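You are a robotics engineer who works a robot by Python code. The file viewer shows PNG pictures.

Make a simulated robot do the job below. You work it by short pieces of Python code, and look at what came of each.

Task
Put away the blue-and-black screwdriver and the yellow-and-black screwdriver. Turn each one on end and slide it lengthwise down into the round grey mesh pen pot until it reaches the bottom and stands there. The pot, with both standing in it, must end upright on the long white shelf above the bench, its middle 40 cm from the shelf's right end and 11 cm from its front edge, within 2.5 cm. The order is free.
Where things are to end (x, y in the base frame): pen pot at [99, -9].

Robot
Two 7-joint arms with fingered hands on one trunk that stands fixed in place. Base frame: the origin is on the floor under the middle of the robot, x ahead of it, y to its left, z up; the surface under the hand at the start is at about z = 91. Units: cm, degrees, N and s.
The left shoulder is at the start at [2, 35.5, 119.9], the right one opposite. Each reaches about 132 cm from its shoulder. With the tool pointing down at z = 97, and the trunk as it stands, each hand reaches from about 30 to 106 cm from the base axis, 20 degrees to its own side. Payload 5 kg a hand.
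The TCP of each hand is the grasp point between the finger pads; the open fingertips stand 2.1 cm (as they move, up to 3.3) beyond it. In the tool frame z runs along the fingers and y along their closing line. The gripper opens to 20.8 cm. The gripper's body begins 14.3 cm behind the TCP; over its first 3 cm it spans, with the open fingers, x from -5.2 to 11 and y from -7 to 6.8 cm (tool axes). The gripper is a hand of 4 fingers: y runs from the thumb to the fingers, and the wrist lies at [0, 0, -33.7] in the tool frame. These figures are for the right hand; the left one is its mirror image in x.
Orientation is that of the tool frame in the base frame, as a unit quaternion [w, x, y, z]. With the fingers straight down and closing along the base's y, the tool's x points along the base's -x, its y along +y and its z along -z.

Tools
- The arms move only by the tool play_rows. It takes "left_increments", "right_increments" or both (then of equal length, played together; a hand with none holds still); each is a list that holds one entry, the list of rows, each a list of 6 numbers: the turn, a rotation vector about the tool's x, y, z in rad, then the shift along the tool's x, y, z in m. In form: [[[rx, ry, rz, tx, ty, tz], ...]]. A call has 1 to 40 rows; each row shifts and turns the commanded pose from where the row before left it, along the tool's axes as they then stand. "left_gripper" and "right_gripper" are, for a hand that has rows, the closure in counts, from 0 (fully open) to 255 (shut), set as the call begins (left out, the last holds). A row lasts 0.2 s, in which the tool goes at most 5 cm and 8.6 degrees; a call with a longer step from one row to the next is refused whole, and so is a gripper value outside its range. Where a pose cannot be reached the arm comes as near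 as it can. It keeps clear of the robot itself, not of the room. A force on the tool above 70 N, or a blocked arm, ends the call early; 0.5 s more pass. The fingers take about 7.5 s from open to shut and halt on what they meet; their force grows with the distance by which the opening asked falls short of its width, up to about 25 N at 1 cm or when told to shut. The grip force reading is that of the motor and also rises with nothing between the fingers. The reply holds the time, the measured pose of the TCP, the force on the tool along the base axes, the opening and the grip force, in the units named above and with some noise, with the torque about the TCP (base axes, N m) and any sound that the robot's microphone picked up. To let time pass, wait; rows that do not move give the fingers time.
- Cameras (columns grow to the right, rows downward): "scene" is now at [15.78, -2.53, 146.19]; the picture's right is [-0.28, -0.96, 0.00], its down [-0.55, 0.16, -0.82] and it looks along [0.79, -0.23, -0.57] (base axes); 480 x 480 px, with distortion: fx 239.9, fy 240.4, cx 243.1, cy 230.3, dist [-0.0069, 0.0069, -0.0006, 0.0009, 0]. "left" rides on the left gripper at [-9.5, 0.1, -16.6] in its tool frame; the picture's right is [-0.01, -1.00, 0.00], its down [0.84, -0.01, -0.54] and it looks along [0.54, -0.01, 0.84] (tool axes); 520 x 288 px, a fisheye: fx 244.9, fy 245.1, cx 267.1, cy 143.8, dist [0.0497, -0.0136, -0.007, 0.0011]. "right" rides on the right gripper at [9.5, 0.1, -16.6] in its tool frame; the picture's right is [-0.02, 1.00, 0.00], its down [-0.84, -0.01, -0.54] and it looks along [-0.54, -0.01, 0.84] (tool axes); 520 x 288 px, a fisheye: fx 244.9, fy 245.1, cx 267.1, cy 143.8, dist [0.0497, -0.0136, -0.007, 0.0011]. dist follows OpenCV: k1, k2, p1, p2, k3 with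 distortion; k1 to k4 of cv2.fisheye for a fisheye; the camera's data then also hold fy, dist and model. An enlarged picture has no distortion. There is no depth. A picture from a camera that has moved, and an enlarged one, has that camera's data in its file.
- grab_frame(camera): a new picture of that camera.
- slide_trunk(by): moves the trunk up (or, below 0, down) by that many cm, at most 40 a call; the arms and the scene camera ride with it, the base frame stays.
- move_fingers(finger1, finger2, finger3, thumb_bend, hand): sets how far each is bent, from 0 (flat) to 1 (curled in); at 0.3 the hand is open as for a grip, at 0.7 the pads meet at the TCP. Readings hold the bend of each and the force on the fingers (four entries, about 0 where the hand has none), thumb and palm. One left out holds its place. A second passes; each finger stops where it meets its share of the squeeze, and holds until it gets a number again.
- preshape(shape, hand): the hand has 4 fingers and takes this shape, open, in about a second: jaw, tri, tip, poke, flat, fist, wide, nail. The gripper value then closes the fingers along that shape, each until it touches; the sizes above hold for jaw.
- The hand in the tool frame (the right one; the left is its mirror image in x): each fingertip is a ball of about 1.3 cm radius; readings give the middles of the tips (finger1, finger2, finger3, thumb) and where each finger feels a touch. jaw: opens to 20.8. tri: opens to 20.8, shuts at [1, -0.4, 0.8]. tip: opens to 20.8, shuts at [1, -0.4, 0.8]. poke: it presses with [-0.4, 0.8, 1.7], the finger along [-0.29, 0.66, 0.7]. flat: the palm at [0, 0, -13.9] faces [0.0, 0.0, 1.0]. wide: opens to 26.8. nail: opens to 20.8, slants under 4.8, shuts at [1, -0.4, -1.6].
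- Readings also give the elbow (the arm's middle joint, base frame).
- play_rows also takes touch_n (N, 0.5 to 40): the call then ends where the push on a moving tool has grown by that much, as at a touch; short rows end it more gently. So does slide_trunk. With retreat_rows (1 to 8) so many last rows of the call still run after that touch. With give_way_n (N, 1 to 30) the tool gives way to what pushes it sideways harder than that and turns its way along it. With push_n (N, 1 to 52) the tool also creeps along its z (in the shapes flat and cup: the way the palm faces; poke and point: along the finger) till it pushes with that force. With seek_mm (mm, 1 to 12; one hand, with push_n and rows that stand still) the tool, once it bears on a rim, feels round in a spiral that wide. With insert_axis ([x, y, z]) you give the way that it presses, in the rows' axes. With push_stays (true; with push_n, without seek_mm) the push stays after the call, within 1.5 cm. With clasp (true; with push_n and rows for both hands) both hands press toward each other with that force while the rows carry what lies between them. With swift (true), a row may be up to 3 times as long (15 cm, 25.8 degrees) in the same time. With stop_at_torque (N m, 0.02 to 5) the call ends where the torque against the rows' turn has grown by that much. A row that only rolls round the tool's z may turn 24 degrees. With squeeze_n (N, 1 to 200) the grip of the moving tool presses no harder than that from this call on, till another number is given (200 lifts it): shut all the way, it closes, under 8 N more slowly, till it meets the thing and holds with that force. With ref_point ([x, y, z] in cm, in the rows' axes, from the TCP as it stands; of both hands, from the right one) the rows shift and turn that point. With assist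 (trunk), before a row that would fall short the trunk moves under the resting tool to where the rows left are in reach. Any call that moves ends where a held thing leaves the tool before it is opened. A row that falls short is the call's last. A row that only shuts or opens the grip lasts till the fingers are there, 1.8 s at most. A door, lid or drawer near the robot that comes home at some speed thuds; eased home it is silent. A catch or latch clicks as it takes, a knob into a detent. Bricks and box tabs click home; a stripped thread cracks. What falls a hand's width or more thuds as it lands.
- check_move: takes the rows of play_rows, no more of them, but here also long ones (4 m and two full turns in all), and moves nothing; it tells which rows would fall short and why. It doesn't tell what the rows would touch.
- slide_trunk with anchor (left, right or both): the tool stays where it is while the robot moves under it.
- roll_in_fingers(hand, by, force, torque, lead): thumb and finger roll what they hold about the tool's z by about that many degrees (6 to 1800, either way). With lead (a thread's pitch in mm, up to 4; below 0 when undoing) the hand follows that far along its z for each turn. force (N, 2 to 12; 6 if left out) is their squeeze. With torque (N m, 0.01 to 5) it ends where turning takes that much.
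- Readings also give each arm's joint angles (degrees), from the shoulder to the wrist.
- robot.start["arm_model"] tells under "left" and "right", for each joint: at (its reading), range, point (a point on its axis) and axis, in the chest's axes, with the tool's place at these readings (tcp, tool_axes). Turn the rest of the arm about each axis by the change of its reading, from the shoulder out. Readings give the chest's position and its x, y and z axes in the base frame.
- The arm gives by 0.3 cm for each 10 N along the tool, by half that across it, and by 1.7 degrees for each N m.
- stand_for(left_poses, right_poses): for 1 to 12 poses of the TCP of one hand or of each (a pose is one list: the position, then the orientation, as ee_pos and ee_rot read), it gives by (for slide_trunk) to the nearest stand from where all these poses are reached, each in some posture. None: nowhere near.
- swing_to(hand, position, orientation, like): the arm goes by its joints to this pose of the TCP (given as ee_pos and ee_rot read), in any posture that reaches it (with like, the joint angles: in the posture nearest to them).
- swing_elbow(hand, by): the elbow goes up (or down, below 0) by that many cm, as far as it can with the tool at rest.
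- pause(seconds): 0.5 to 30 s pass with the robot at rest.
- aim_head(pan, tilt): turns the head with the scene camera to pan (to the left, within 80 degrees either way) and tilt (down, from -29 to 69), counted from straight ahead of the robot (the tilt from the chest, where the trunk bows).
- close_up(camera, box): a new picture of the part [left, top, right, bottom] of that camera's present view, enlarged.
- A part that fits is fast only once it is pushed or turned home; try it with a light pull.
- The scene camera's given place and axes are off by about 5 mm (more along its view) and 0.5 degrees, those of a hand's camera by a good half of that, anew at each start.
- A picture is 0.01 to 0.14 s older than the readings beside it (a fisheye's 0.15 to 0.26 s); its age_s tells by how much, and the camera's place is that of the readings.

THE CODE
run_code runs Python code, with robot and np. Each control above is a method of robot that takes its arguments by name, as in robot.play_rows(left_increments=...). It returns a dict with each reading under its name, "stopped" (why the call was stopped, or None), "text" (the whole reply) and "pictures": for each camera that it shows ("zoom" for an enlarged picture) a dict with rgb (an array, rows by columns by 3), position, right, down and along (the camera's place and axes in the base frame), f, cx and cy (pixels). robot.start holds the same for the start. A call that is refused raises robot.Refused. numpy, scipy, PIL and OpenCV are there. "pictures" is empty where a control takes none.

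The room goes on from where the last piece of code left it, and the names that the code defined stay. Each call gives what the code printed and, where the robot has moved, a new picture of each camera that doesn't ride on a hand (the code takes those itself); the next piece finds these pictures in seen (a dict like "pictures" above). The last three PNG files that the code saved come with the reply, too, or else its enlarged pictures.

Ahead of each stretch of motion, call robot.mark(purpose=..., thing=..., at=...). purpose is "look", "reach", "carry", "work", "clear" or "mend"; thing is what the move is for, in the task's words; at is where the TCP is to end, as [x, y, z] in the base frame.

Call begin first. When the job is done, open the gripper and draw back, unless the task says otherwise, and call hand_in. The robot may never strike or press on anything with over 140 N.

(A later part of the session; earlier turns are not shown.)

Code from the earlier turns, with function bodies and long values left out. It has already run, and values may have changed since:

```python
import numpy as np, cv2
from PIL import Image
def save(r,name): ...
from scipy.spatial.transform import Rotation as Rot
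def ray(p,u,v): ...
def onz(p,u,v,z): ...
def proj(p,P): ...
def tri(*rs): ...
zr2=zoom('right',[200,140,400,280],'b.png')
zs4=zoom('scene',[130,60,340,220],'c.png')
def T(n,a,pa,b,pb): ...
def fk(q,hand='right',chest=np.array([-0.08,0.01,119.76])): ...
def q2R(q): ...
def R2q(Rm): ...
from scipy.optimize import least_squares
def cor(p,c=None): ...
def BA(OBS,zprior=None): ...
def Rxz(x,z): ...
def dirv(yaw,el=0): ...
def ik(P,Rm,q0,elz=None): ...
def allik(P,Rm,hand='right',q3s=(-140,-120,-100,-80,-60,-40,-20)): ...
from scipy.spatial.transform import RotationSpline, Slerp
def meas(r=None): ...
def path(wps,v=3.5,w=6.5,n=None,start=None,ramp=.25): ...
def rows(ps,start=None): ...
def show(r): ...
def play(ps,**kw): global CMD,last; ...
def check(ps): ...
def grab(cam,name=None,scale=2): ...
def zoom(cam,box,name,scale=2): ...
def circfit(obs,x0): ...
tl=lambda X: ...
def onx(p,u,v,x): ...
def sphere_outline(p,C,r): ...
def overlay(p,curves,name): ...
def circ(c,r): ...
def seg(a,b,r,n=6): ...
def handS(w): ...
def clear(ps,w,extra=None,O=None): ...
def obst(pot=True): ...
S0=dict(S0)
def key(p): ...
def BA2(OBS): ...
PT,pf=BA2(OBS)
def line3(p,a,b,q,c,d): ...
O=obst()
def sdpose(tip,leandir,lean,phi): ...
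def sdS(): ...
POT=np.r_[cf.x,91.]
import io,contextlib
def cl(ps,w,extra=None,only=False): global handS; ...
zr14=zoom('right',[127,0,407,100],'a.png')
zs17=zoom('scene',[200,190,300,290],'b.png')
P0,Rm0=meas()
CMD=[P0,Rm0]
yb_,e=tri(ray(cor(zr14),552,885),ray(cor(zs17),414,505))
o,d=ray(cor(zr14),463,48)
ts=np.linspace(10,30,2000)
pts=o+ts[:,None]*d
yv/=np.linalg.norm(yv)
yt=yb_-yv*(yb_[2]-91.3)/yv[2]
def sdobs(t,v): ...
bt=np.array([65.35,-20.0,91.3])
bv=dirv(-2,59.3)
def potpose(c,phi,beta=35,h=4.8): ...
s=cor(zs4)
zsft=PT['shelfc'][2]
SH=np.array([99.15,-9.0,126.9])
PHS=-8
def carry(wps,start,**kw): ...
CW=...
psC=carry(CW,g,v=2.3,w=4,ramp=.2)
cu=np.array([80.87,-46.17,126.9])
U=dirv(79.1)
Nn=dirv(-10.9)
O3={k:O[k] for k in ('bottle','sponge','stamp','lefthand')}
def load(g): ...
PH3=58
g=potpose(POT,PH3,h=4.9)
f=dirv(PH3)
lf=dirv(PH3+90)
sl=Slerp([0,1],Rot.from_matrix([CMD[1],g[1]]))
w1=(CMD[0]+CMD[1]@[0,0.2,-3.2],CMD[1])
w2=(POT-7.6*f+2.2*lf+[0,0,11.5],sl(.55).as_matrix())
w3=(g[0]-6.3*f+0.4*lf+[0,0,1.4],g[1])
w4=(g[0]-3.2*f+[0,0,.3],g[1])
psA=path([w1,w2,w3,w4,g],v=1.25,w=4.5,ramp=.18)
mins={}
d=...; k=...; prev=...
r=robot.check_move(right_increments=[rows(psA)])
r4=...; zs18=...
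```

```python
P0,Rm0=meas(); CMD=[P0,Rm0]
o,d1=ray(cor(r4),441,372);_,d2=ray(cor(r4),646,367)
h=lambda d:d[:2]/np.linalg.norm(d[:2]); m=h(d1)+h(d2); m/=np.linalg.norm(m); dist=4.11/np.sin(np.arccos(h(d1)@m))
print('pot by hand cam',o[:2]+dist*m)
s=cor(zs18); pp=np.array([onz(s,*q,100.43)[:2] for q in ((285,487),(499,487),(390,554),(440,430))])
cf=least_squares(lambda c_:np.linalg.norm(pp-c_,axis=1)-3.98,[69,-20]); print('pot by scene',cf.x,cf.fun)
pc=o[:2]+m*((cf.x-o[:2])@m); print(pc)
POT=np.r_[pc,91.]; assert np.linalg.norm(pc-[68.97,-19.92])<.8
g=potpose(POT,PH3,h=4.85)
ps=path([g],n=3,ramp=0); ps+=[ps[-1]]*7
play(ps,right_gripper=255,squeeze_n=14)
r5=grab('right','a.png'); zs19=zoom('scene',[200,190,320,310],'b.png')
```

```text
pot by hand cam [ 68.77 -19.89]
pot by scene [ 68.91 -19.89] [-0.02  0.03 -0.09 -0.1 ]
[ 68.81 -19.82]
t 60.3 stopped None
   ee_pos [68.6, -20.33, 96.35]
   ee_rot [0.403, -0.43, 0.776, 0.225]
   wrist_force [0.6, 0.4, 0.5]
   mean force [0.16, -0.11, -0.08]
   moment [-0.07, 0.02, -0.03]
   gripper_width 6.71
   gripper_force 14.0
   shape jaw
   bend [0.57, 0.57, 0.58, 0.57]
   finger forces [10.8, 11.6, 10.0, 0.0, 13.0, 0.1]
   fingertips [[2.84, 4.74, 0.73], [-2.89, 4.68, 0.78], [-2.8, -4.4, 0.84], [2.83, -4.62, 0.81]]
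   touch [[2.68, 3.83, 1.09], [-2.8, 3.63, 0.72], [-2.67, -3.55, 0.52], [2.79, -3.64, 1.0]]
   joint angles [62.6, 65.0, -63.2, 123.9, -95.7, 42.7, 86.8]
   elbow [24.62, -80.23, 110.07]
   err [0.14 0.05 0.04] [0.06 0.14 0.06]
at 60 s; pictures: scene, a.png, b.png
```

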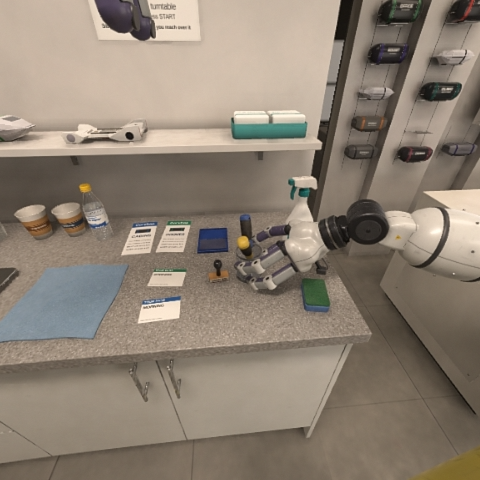

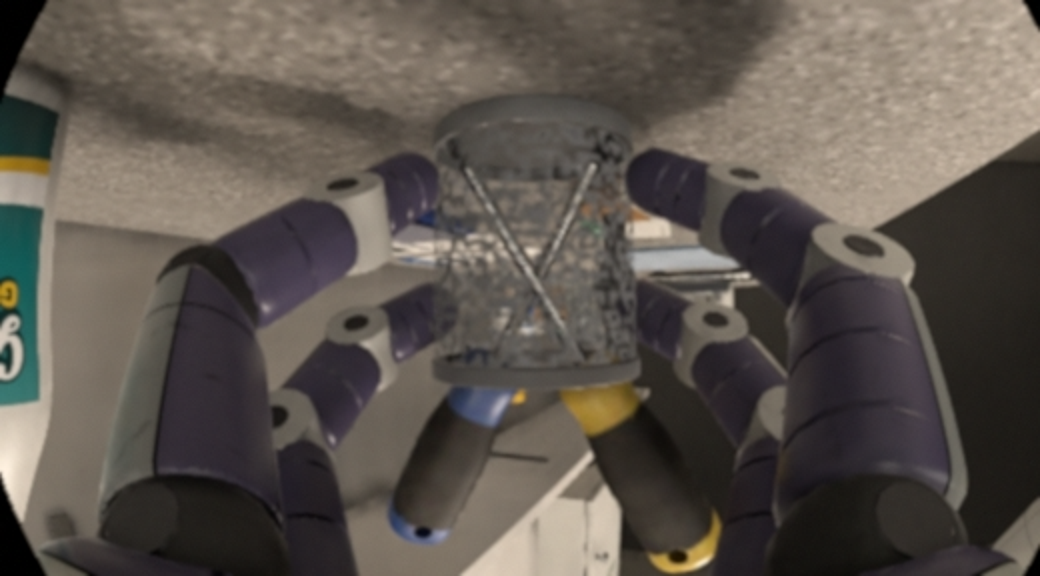

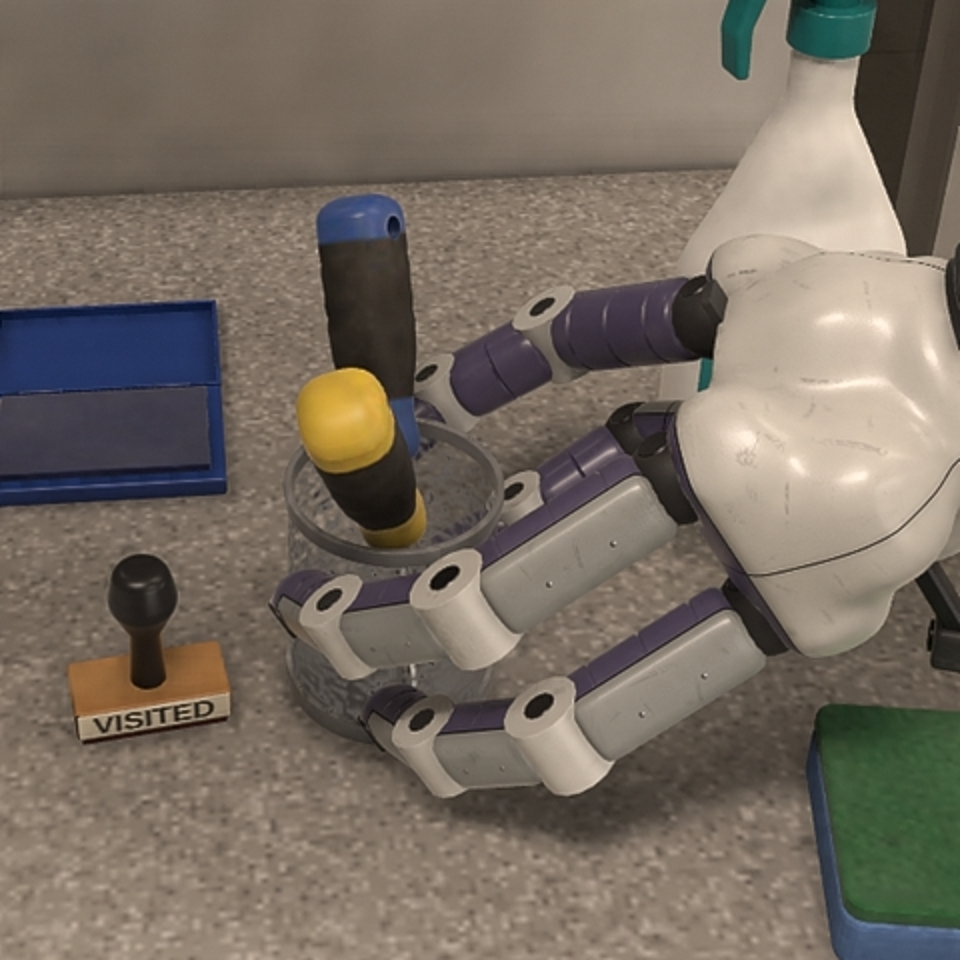

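```python
PHS=-5; SH=np.array([99.1,-9.0,126.9])
pp_=lambda c_,ph: potpose(c_,ph,h=4.85)
robot.mark(purpose='carry',thing='round grey mesh pen pot',at=[float(v) for v in pp_(SH,PHS)[0]])
play(path([pp_(POT+[0,0,4],PH3)],v=1.0))
r6=grab('right','a.png')
```

```text
t 61.8 stopped None
   ee_pos [68.54, -20.35, 100.18]
   ee_rot [0.403, -0.43, 0.776, 0.225]
   wrist_force [0.6, -0.3, -3.4]
   moment [0.0, -0.04, -0.03]
   gripper_width 6.65
   gripper_force 14.1
   shape jaw
   bend [0.57, 0.57, 0.58, 0.57]
   finger forces [11.3, 12.4, 10.8, 0.0, 13.6, 0.0]
   fingertips [[2.84, 4.74, 0.73], [-2.89, 4.68, 0.78], [-2.8, -4.4, 0.84], [2.83, -4.62, 0.81]]
   touch [[2.67, 3.78, 1.11], [-2.85, 3.66, 0.77], [-2.75, -3.47, 0.47], [2.86, -3.59, 0.95]]
   joint angles [65.3, 64.7, -61.2, 124.2, -93.2, 46.0, 87.8]
   elbow [25.15, -80.16, 111.16]
   err [ 0.08  0.03 -0.13] [0.06 0.14 0.06]
at 62 s; pictures: scene, a.png
```

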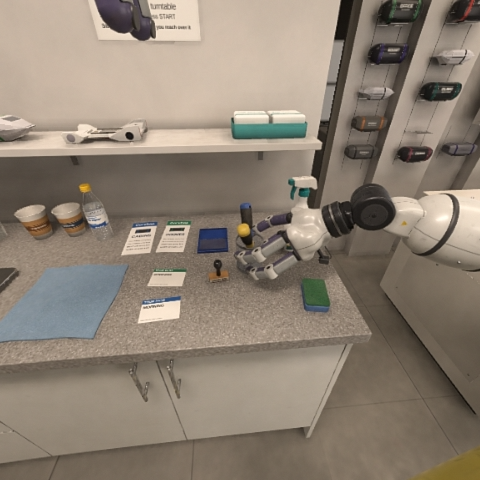

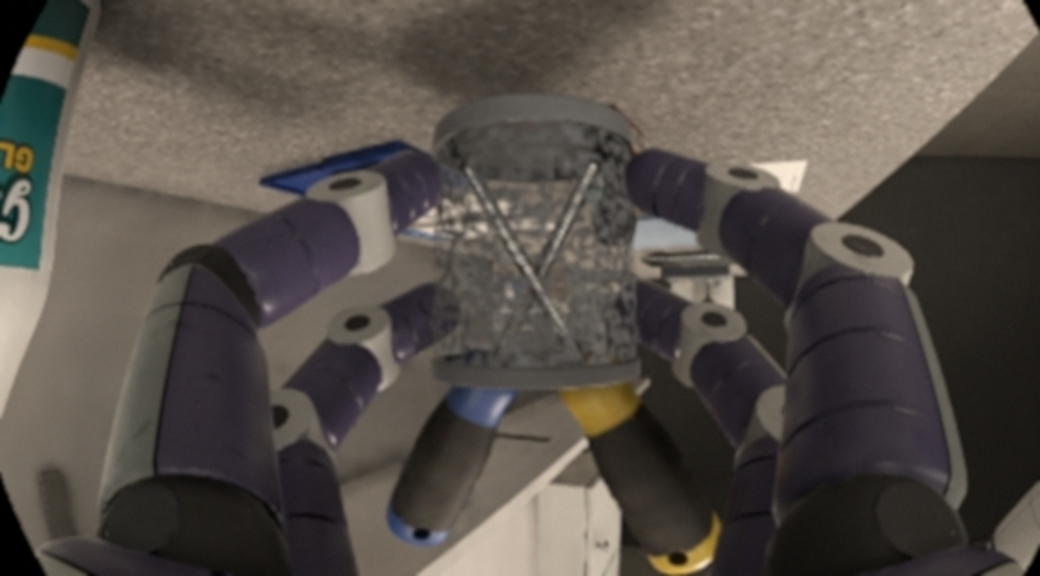

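```python
CW=[pp_([69,-19,104],52),pp_([70.5,-17,117],38),pp_([76,-14,128.5],21),pp_([85,-11,131.2],5),pp_(SH+[-3,0,3.8],PHS),pp_(SH+[0,0,1.8],PHS)]
psC=carry(CW,tuple(CMD),v=2.1,w=3.5,ramp=.22); print(len(psC))
clear(psC[:-5],6.7,load(g),O3); clear([pp_(SH,PHS)],10,None,O3)
r=robot.check_move(right_increments=[rows(psC+[pp_(SH,PHS)])]); print(r['text'])
if 'every row is in reach' in r['text']:
    play(psC)
    r7=grab('right','a.png'); zs20=zoom('scene',[130,50,260,170],'b.png')
```

```text
38
{'bottle': (4.6, 'f1-1', 0), 'sponge': (5.9, 'cam', 0), 'stamp': (3.3, 'Lpot', 0), 'lefthand': (10.9, 'wrist', 26), 'box': (3.4, 'f1-1', 32), 'car': (7.7, 'f11', 32), 'table': (4.1, 'Lpot', 0), 'shelf': (3.4, 'Ly', 32)}
{'bottle': (24.5, 'f1-1', 0), 'sponge': (49.0, 'cam', 0), 'stamp': (34.3, 'cam', 0), 'lefthand': (18.6, 'wrist', 0), 'box': (1.7, 'f1-1', 0), 'car': (5.0, 'f11', 0), 'table': (36.9, 'f1-1', 0), 'shelf': (0.7, 'f1-1', 0)}
every row is in reach
right fingertips at the last pose, as now bent (base frame): [[97.9, -4.2, 129.4], [101.3, -4.5, 134.1], [100.5, -13.5, 134.1], [97.1, -13.4, 129.4]]
t 69.9 stopped None
   ee_pos [98.53, -8.91, 133.96]
   ee_rot [0.463, 0.037, 0.885, -0.021]
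   wrist_force [0.5, -0.1, -2.4]
   moment [0.04, 0.02, 0.02]
   gripper_width 6.64
   gripper_force 14.3
   shape jaw
   bend [0.57, 0.57, 0.58, 0.57]
   finger forces [12.9, 12.0, 10.9, 0.0, 13.5, 0.0]
   fingertips [[2.84, 4.74, 0.73], [-2.89, 4.68, 0.78], [-2.8, -4.4, 0.84], [2.96, -4.5, 0.82]]
   touch [[2.83, 3.87, 1.08], [-2.85, 3.69, 0.68], [-2.77, -3.44, 0.51], [2.96, -3.67, 0.85]]
   joint angles [105.9, 14.2, -74.2, 75.9, -129.9, 88.4, 150.8]
   elbow [50.13, -44.55, 134.6]
   err [ 0.08  0.03 -0.05] [-0.19 -0.23  0.13]
at 70 s; pictures: scene, a.png, b.png
```

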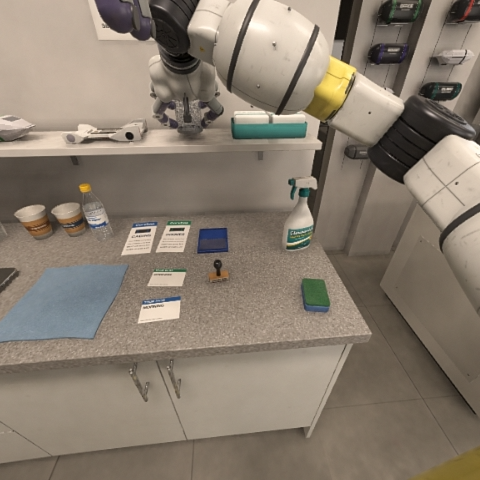

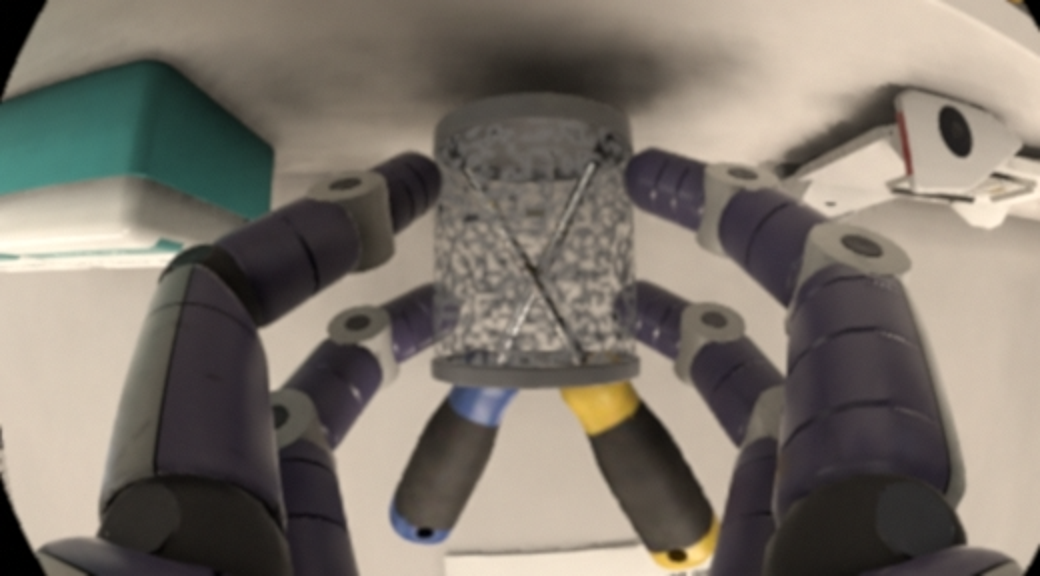

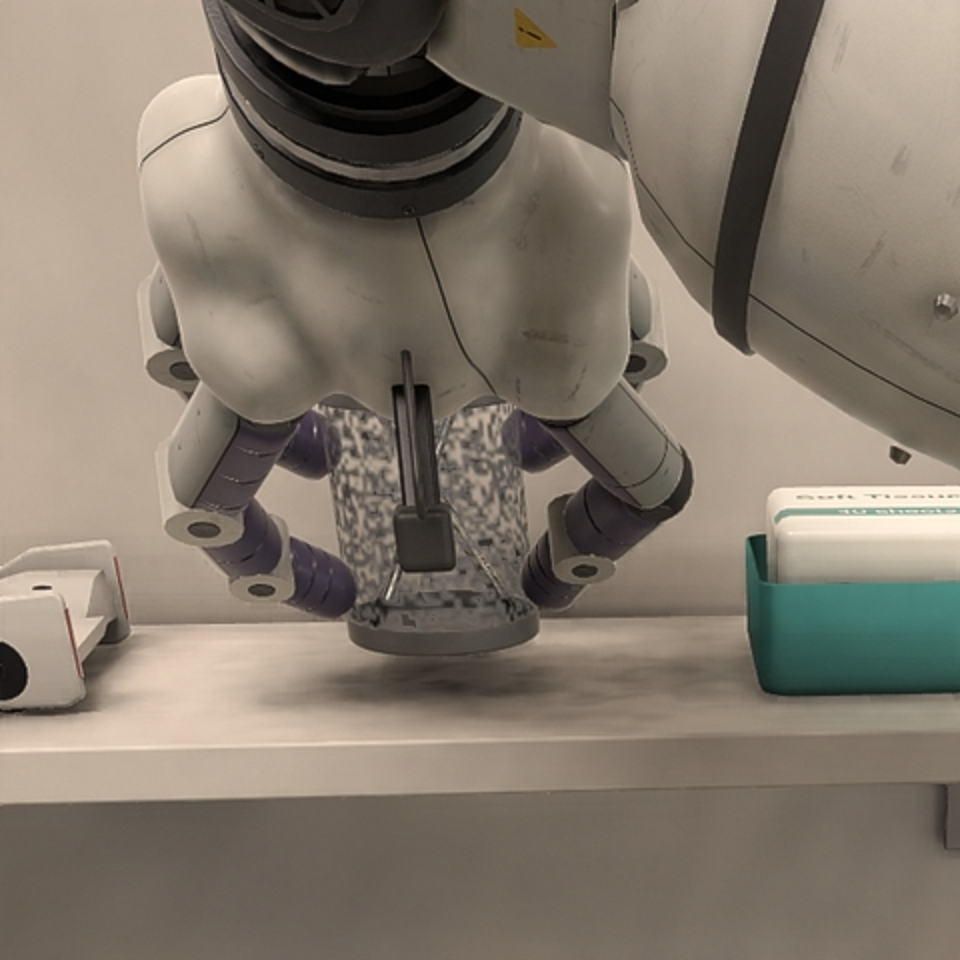

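```python
play(path([pp_(SH+[0,0,-0.7],PHS)],v=0.25,ramp=0),touch_n=3)
print('pot bottom z',meas()[0][2]-(96.35-91))
r8=grab('right','a.png'); zs21=zoom('scene',[150,90,230,170],'b.png')
```

```text
t 72.2 stopped stopped in row 9 (right hand): the force on the tool changed by as much as was asked; the commanded pose now lies on the row's line, as far along as the tool got
   ee_pos [98.51, -8.88, 132.47]
   ee_rot [0.463, 0.037, 0.885, -0.021]
   wrist_force [-0.2, 0.1, -2.3]
   moment [0.0, 0.01, -0.03]
   gripper_width 6.72
   gripper_force 13.4
   shape jaw
   bend [0.57, 0.57, 0.58, 0.57]
   finger forces [13.4, 11.7, 10.7, 0.1, 13.7, 0.1]
   fingertips [[2.84, 4.74, 0.73], [-2.89, 4.68, 0.78], [-2.8, -4.4, 0.84], [2.96, -4.5, 0.82]]
   touch [[2.79, 3.83, 1.14], [-2.78, 3.7, 0.63], [-2.78, -3.34, 0.49], [2.87, -3.46, 0.94]]
   joint angles [104.9, 14.7, -74.4, 77.2, -130.5, 88.3, 151.6]
   elbow [50.03, -45.12, 133.73]
   err [0.06 0.06 0.96] [-0.19 -0.23  0.13]
pot bottom z 127.12
at 72 s; pictures: scene, a.png, b.png
```

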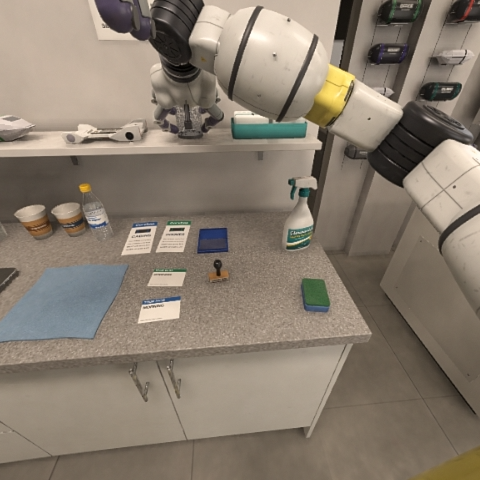

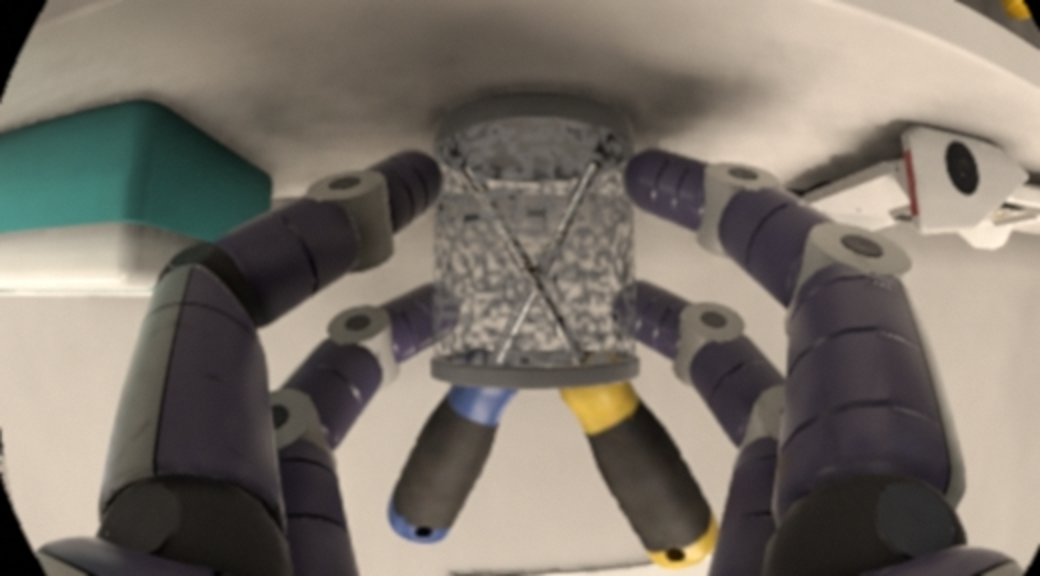

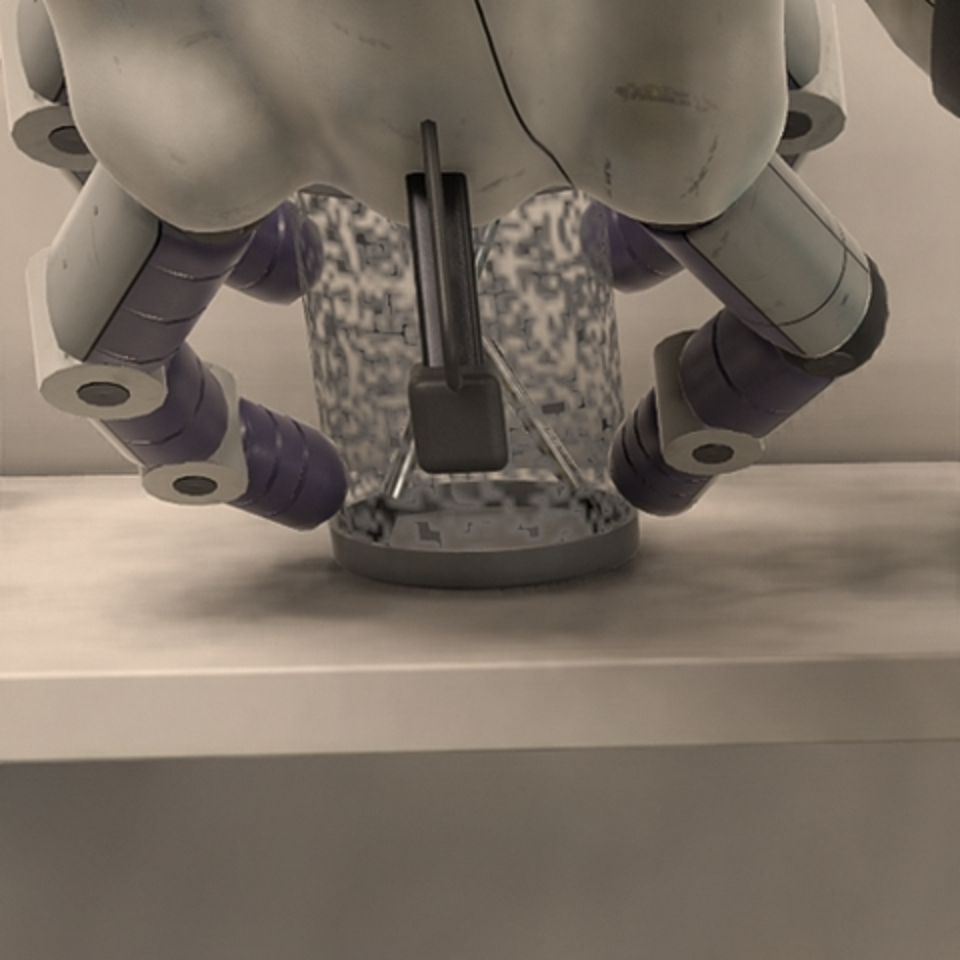

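```python
robot.mark(purpose='clear',thing='round grey mesh pen pot',at=[78,-15,135])
w=(CMD[0]+[0,0,-0.1],CMD[1])
play([w]*7,right_gripper=130)
r9=grab('right','a.png'); zs22=zoom('scene',[140,80,250,170],'b.png')
```

```text
t 74.6 stopped None
   ee_pos [98.46, -8.99, 132.27]
   ee_rot [0.463, 0.037, 0.885, -0.021]
   wrist_force [-0.1, 0.4, 0.1]
   mean force [-0.03, 0.0, -0.11]
   moment [0.01, 0.01, -0.01]
   gripper_width 10.25
   gripper_force 0.0
   shape jaw
   bend [0.5, 0.5, 0.5, 0.5]
   finger forces [0.0, 0.0, 0.0, 0.0, 0.0, 0.0]
   fingertips [[2.89, 6.39, 0.91], [-2.9, 6.45, 0.91], [-2.83, -6.41, 0.82], [2.95, -6.37, 0.88]]
   joint angles [104.8, 14.7, -74.5, 77.3, -130.7, 88.2, 151.8]
   elbow [50.19, -44.96, 133.21]
   err [-0.05 -0.11 -0.1 ] [0. 0. 0.]
at 75 s; pictures: scene, a.png, b.png
```

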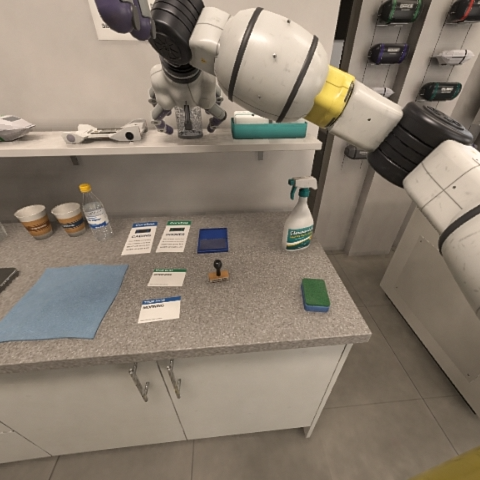

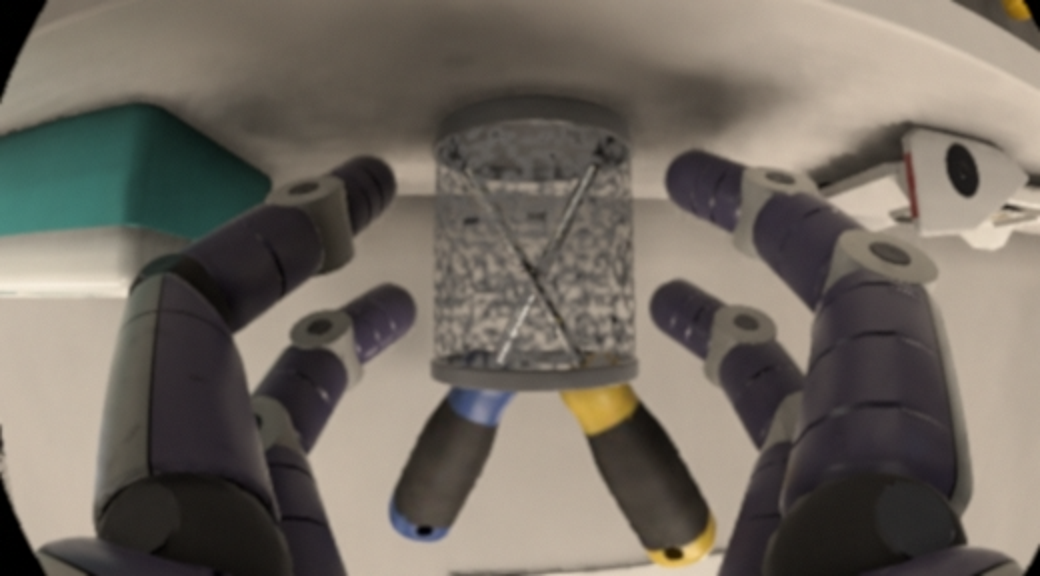

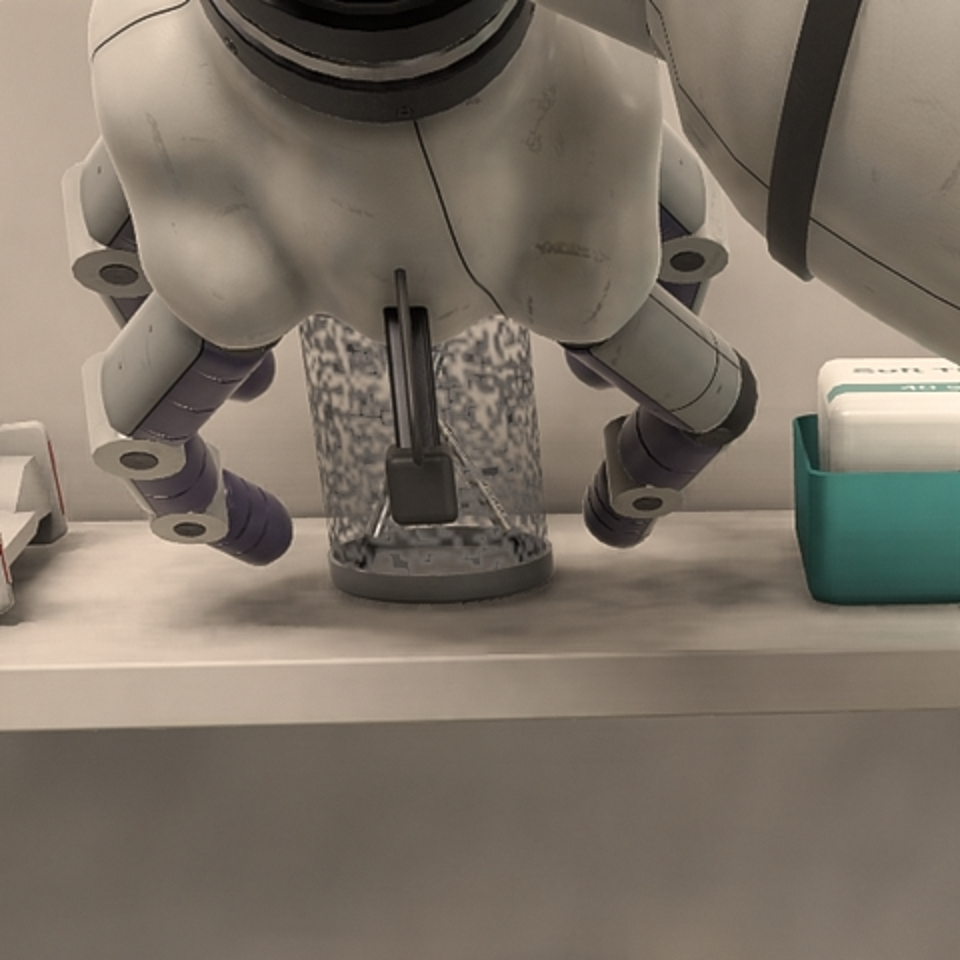

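```python
CMD=list(meas()); gs=pp_(SH+[0,0,.1],PHS)
O4=dict(O3)
for k,l in load(g).items(): O4[k]=[(gs[0]+gs[1]@a,r_) for a,r_ in l]
f=dirv(PHS-3)
ps=path([(CMD[0]-7*f+[0,0,1.2],CMD[1]),pp_([85,-10,130],0),pp_([71,-25,131],14)],v=2.6,w=4,ramp=.22)
prev=tuple(CMD); mins={}
for i,w in enumerate(ps+[ps[-1]]):
    op=min(20.8,10.25+0.555*(i+1.3)); b=io.StringIO()
    with contextlib.redirect_stdout(b): clear([prev],op,None,O4)
    d=eval(b.getvalue()); prev=w
    for k in d: mins[k]=min(mins.get(k,(99,0)),(d[k][0],i))
print(len(ps),mins)
r=robot.check_move(right_increments=[rows(ps)]); print(r['text'])
if 'every row is in reach' in r['text'] and min(v[0] for v in mins.values())>0.6 and mins['box'][0]>1.0:
    robot.mark(purpose='clear',thing='round grey mesh pen pot',at=[float(v) for v in ps[-1][0]])
    play(ps,right_gripper=0)
    r10=grab('right','a.png'); zs23=zoom('scene',[140,60,240,160],'b.png')
```

```text
18 {'bottle': (14.0, 15), 'sponge': (40.1, 17), 'stamp': (33.1, 14), 'lefthand': (8.0, 8), 'box': (1.3, 1), 'car': (4.4, 1), 'Lpot': (1.3, 0), 'Lb': (2.7, 0), 'Ly': (2.3, 0), 'table': (36.9, 0), 'shelf': (0.7, 0)}
every row is in reach
right fingertips at the last pose, as now bent (base frame): [[68.0, -19.1, 133.5], [71.2, -18.3, 138.3], [74.2, -30.7, 138.3], [71.0, -31.5, 133.5]]
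t 78.6 stopped None
   ee_pos [70.35, -25.08, 136.36]
   ee_rot [0.456, -0.107, 0.881, 0.06]
   wrist_force [-0.1, 0.5, 1.0]
   moment [0.02, 0.0, -0.02]
   gripper_width 20.69
   gripper_force 0.0
   shape jaw
   bend [0.3, 0.3, 0.3, 0.3]
   finger forces [0.0, 0.0, 0.1, 0.0, 0.1, 0.1]
   fingertips [[2.83, 11.68, 0.82], [-2.85, 11.61, 0.79], [-2.89, -11.68, 0.77], [2.89, -11.74, 0.9]]
   joint angles [102.9, 47.5, -56.0, 120.6, -107.1, 93.5, 145.1]
   elbow [37.41, -71.02, 130.07]
   err [-0.01  0.08  0.05] [0.4  0.32 0.09]
at 79 s; pictures: scene, a.png, b.png
```

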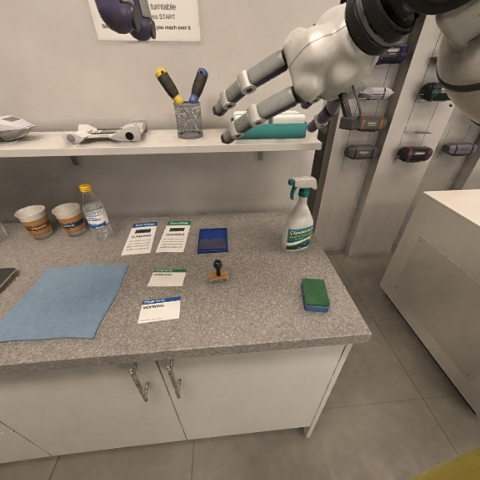

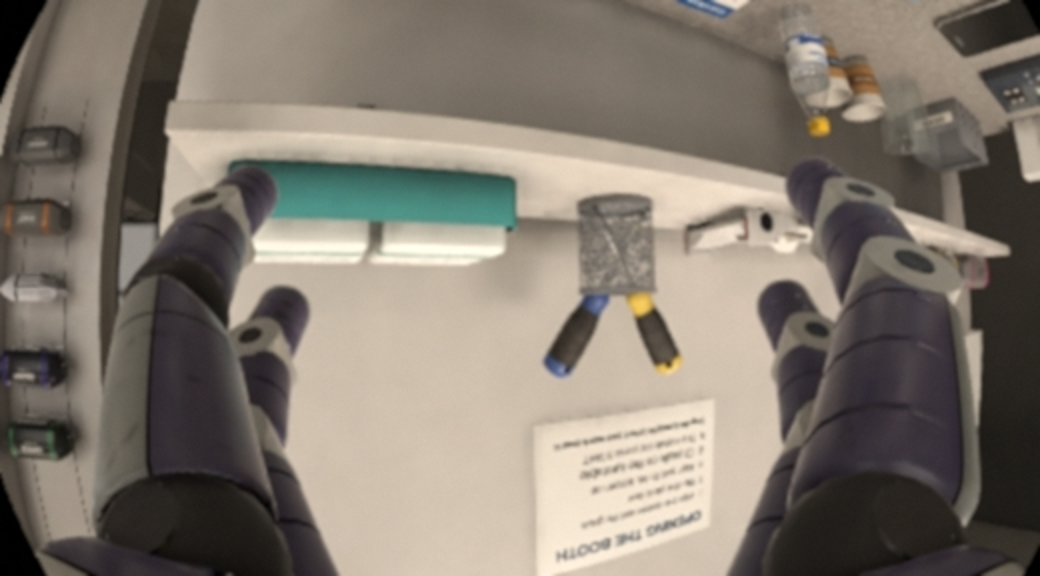

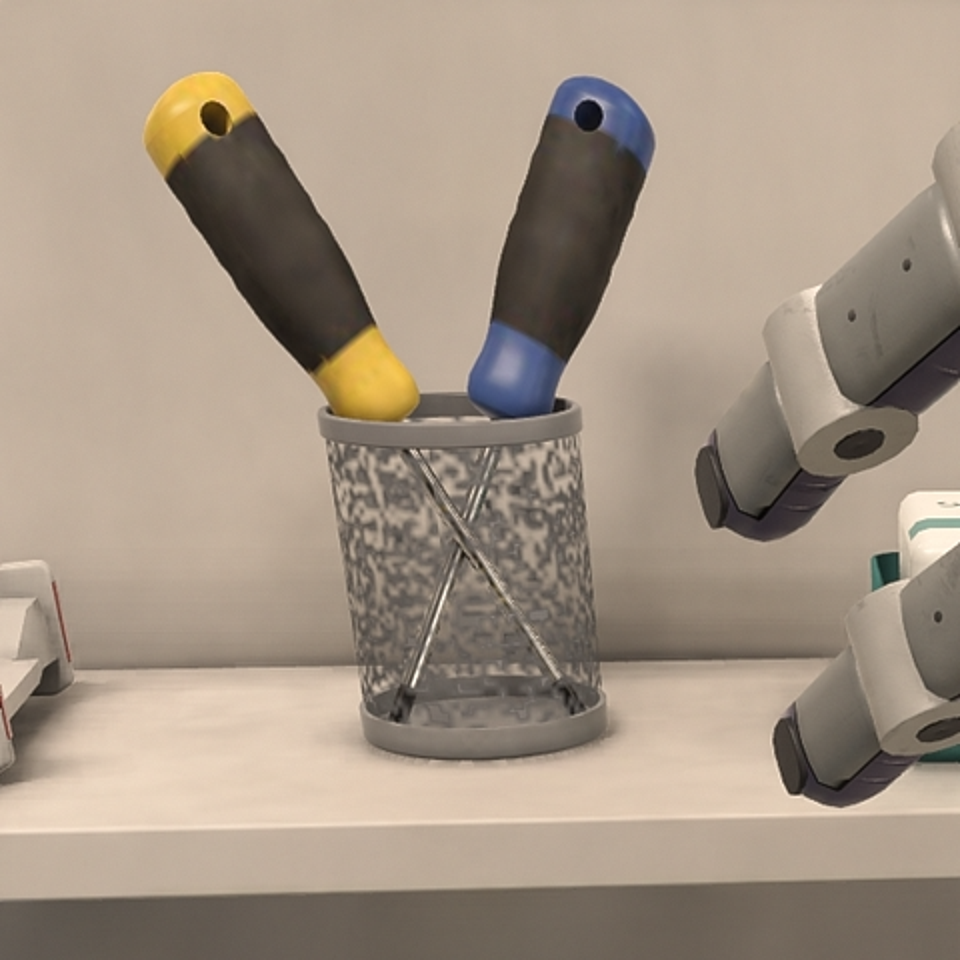

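```python
s=cor(zs23); r=cor(r10)
Xt,e=tri(ray(s,450,408),ray(r,617,289)); Xb,e2=tri(ray(s,483,704),ray(r,616,208)); print('rim',Xt,e,'base ring',Xb,e2)
Cn,e=tri(ray(cor(zs4),878,491),ray(cor(zr2),163,390),ray(r,165,131)); print('corner',Cn,e)
for X in (Xt,Xb): print('from right end',(X-Cn)@U,'from front',(X-Cn)@Nn)
overlay(zs23,[circ([99,-9,136.45],4.1),circ([99,-9,127],4.15)],'a.png')
now=robot.grab_frame(camera='scene')['pictures']['scene']['rgb']
Image.fromarray(((now.astype(int)+S0['rgb'])//2).astype(np.uint8)).resize((960,960),Image.BICUBIC).save('b.png')
```

```text
rim [ 99.68  -9.06 136.37] [0.33, 0.33] base ring [ 99.17  -9.02 127.67] [0.21, 0.21]
corner [ 80.95 -46.29 126.76] [0.09, 0.08, 0.16]
from right end 40.10195680625133 from front 11.347082491304471
from right end 40.04444777016461 from front 10.8378540640713
at 79 s; pictures: a.png, b.png
```

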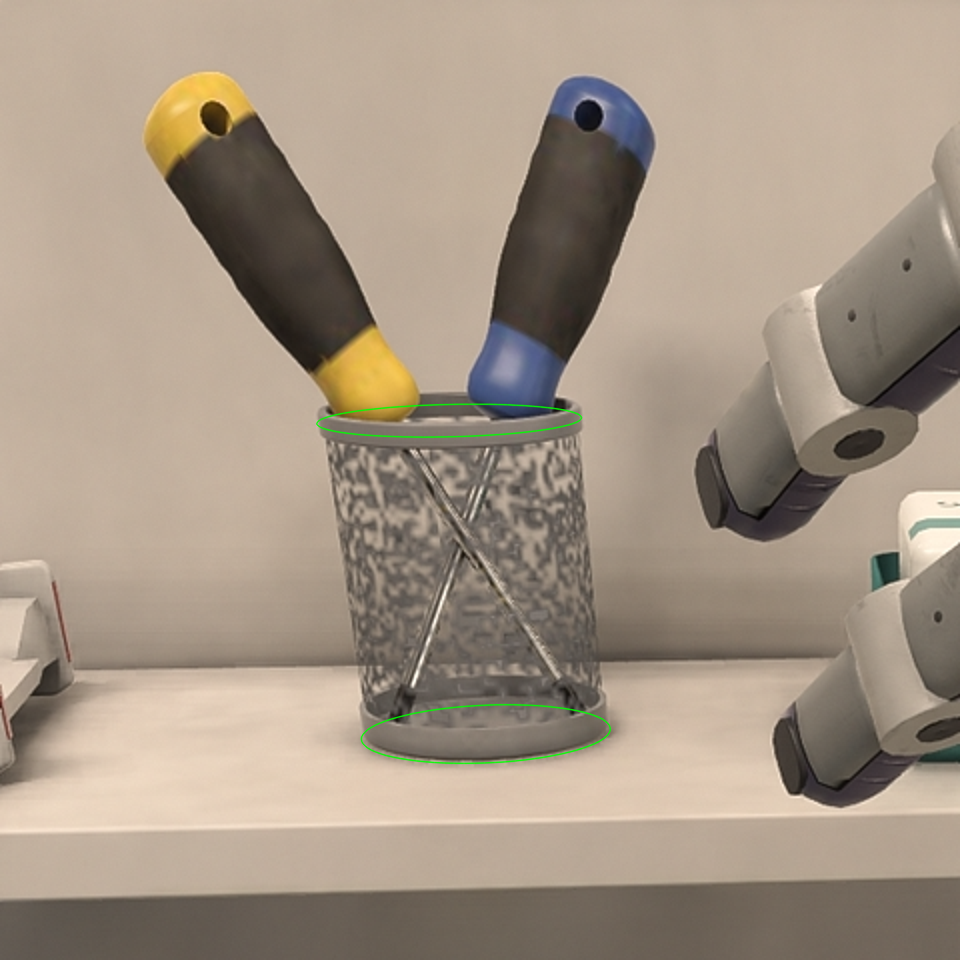

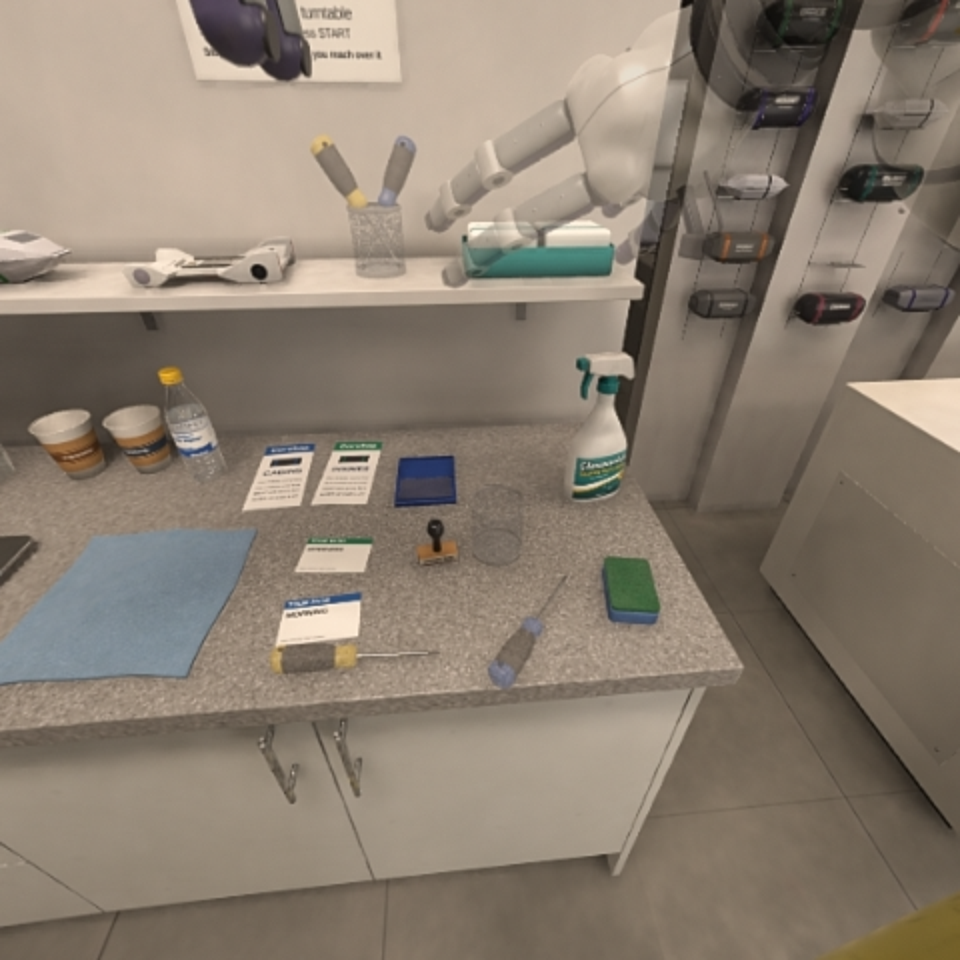

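Request:
hand_in()

```text
Handed in.
```

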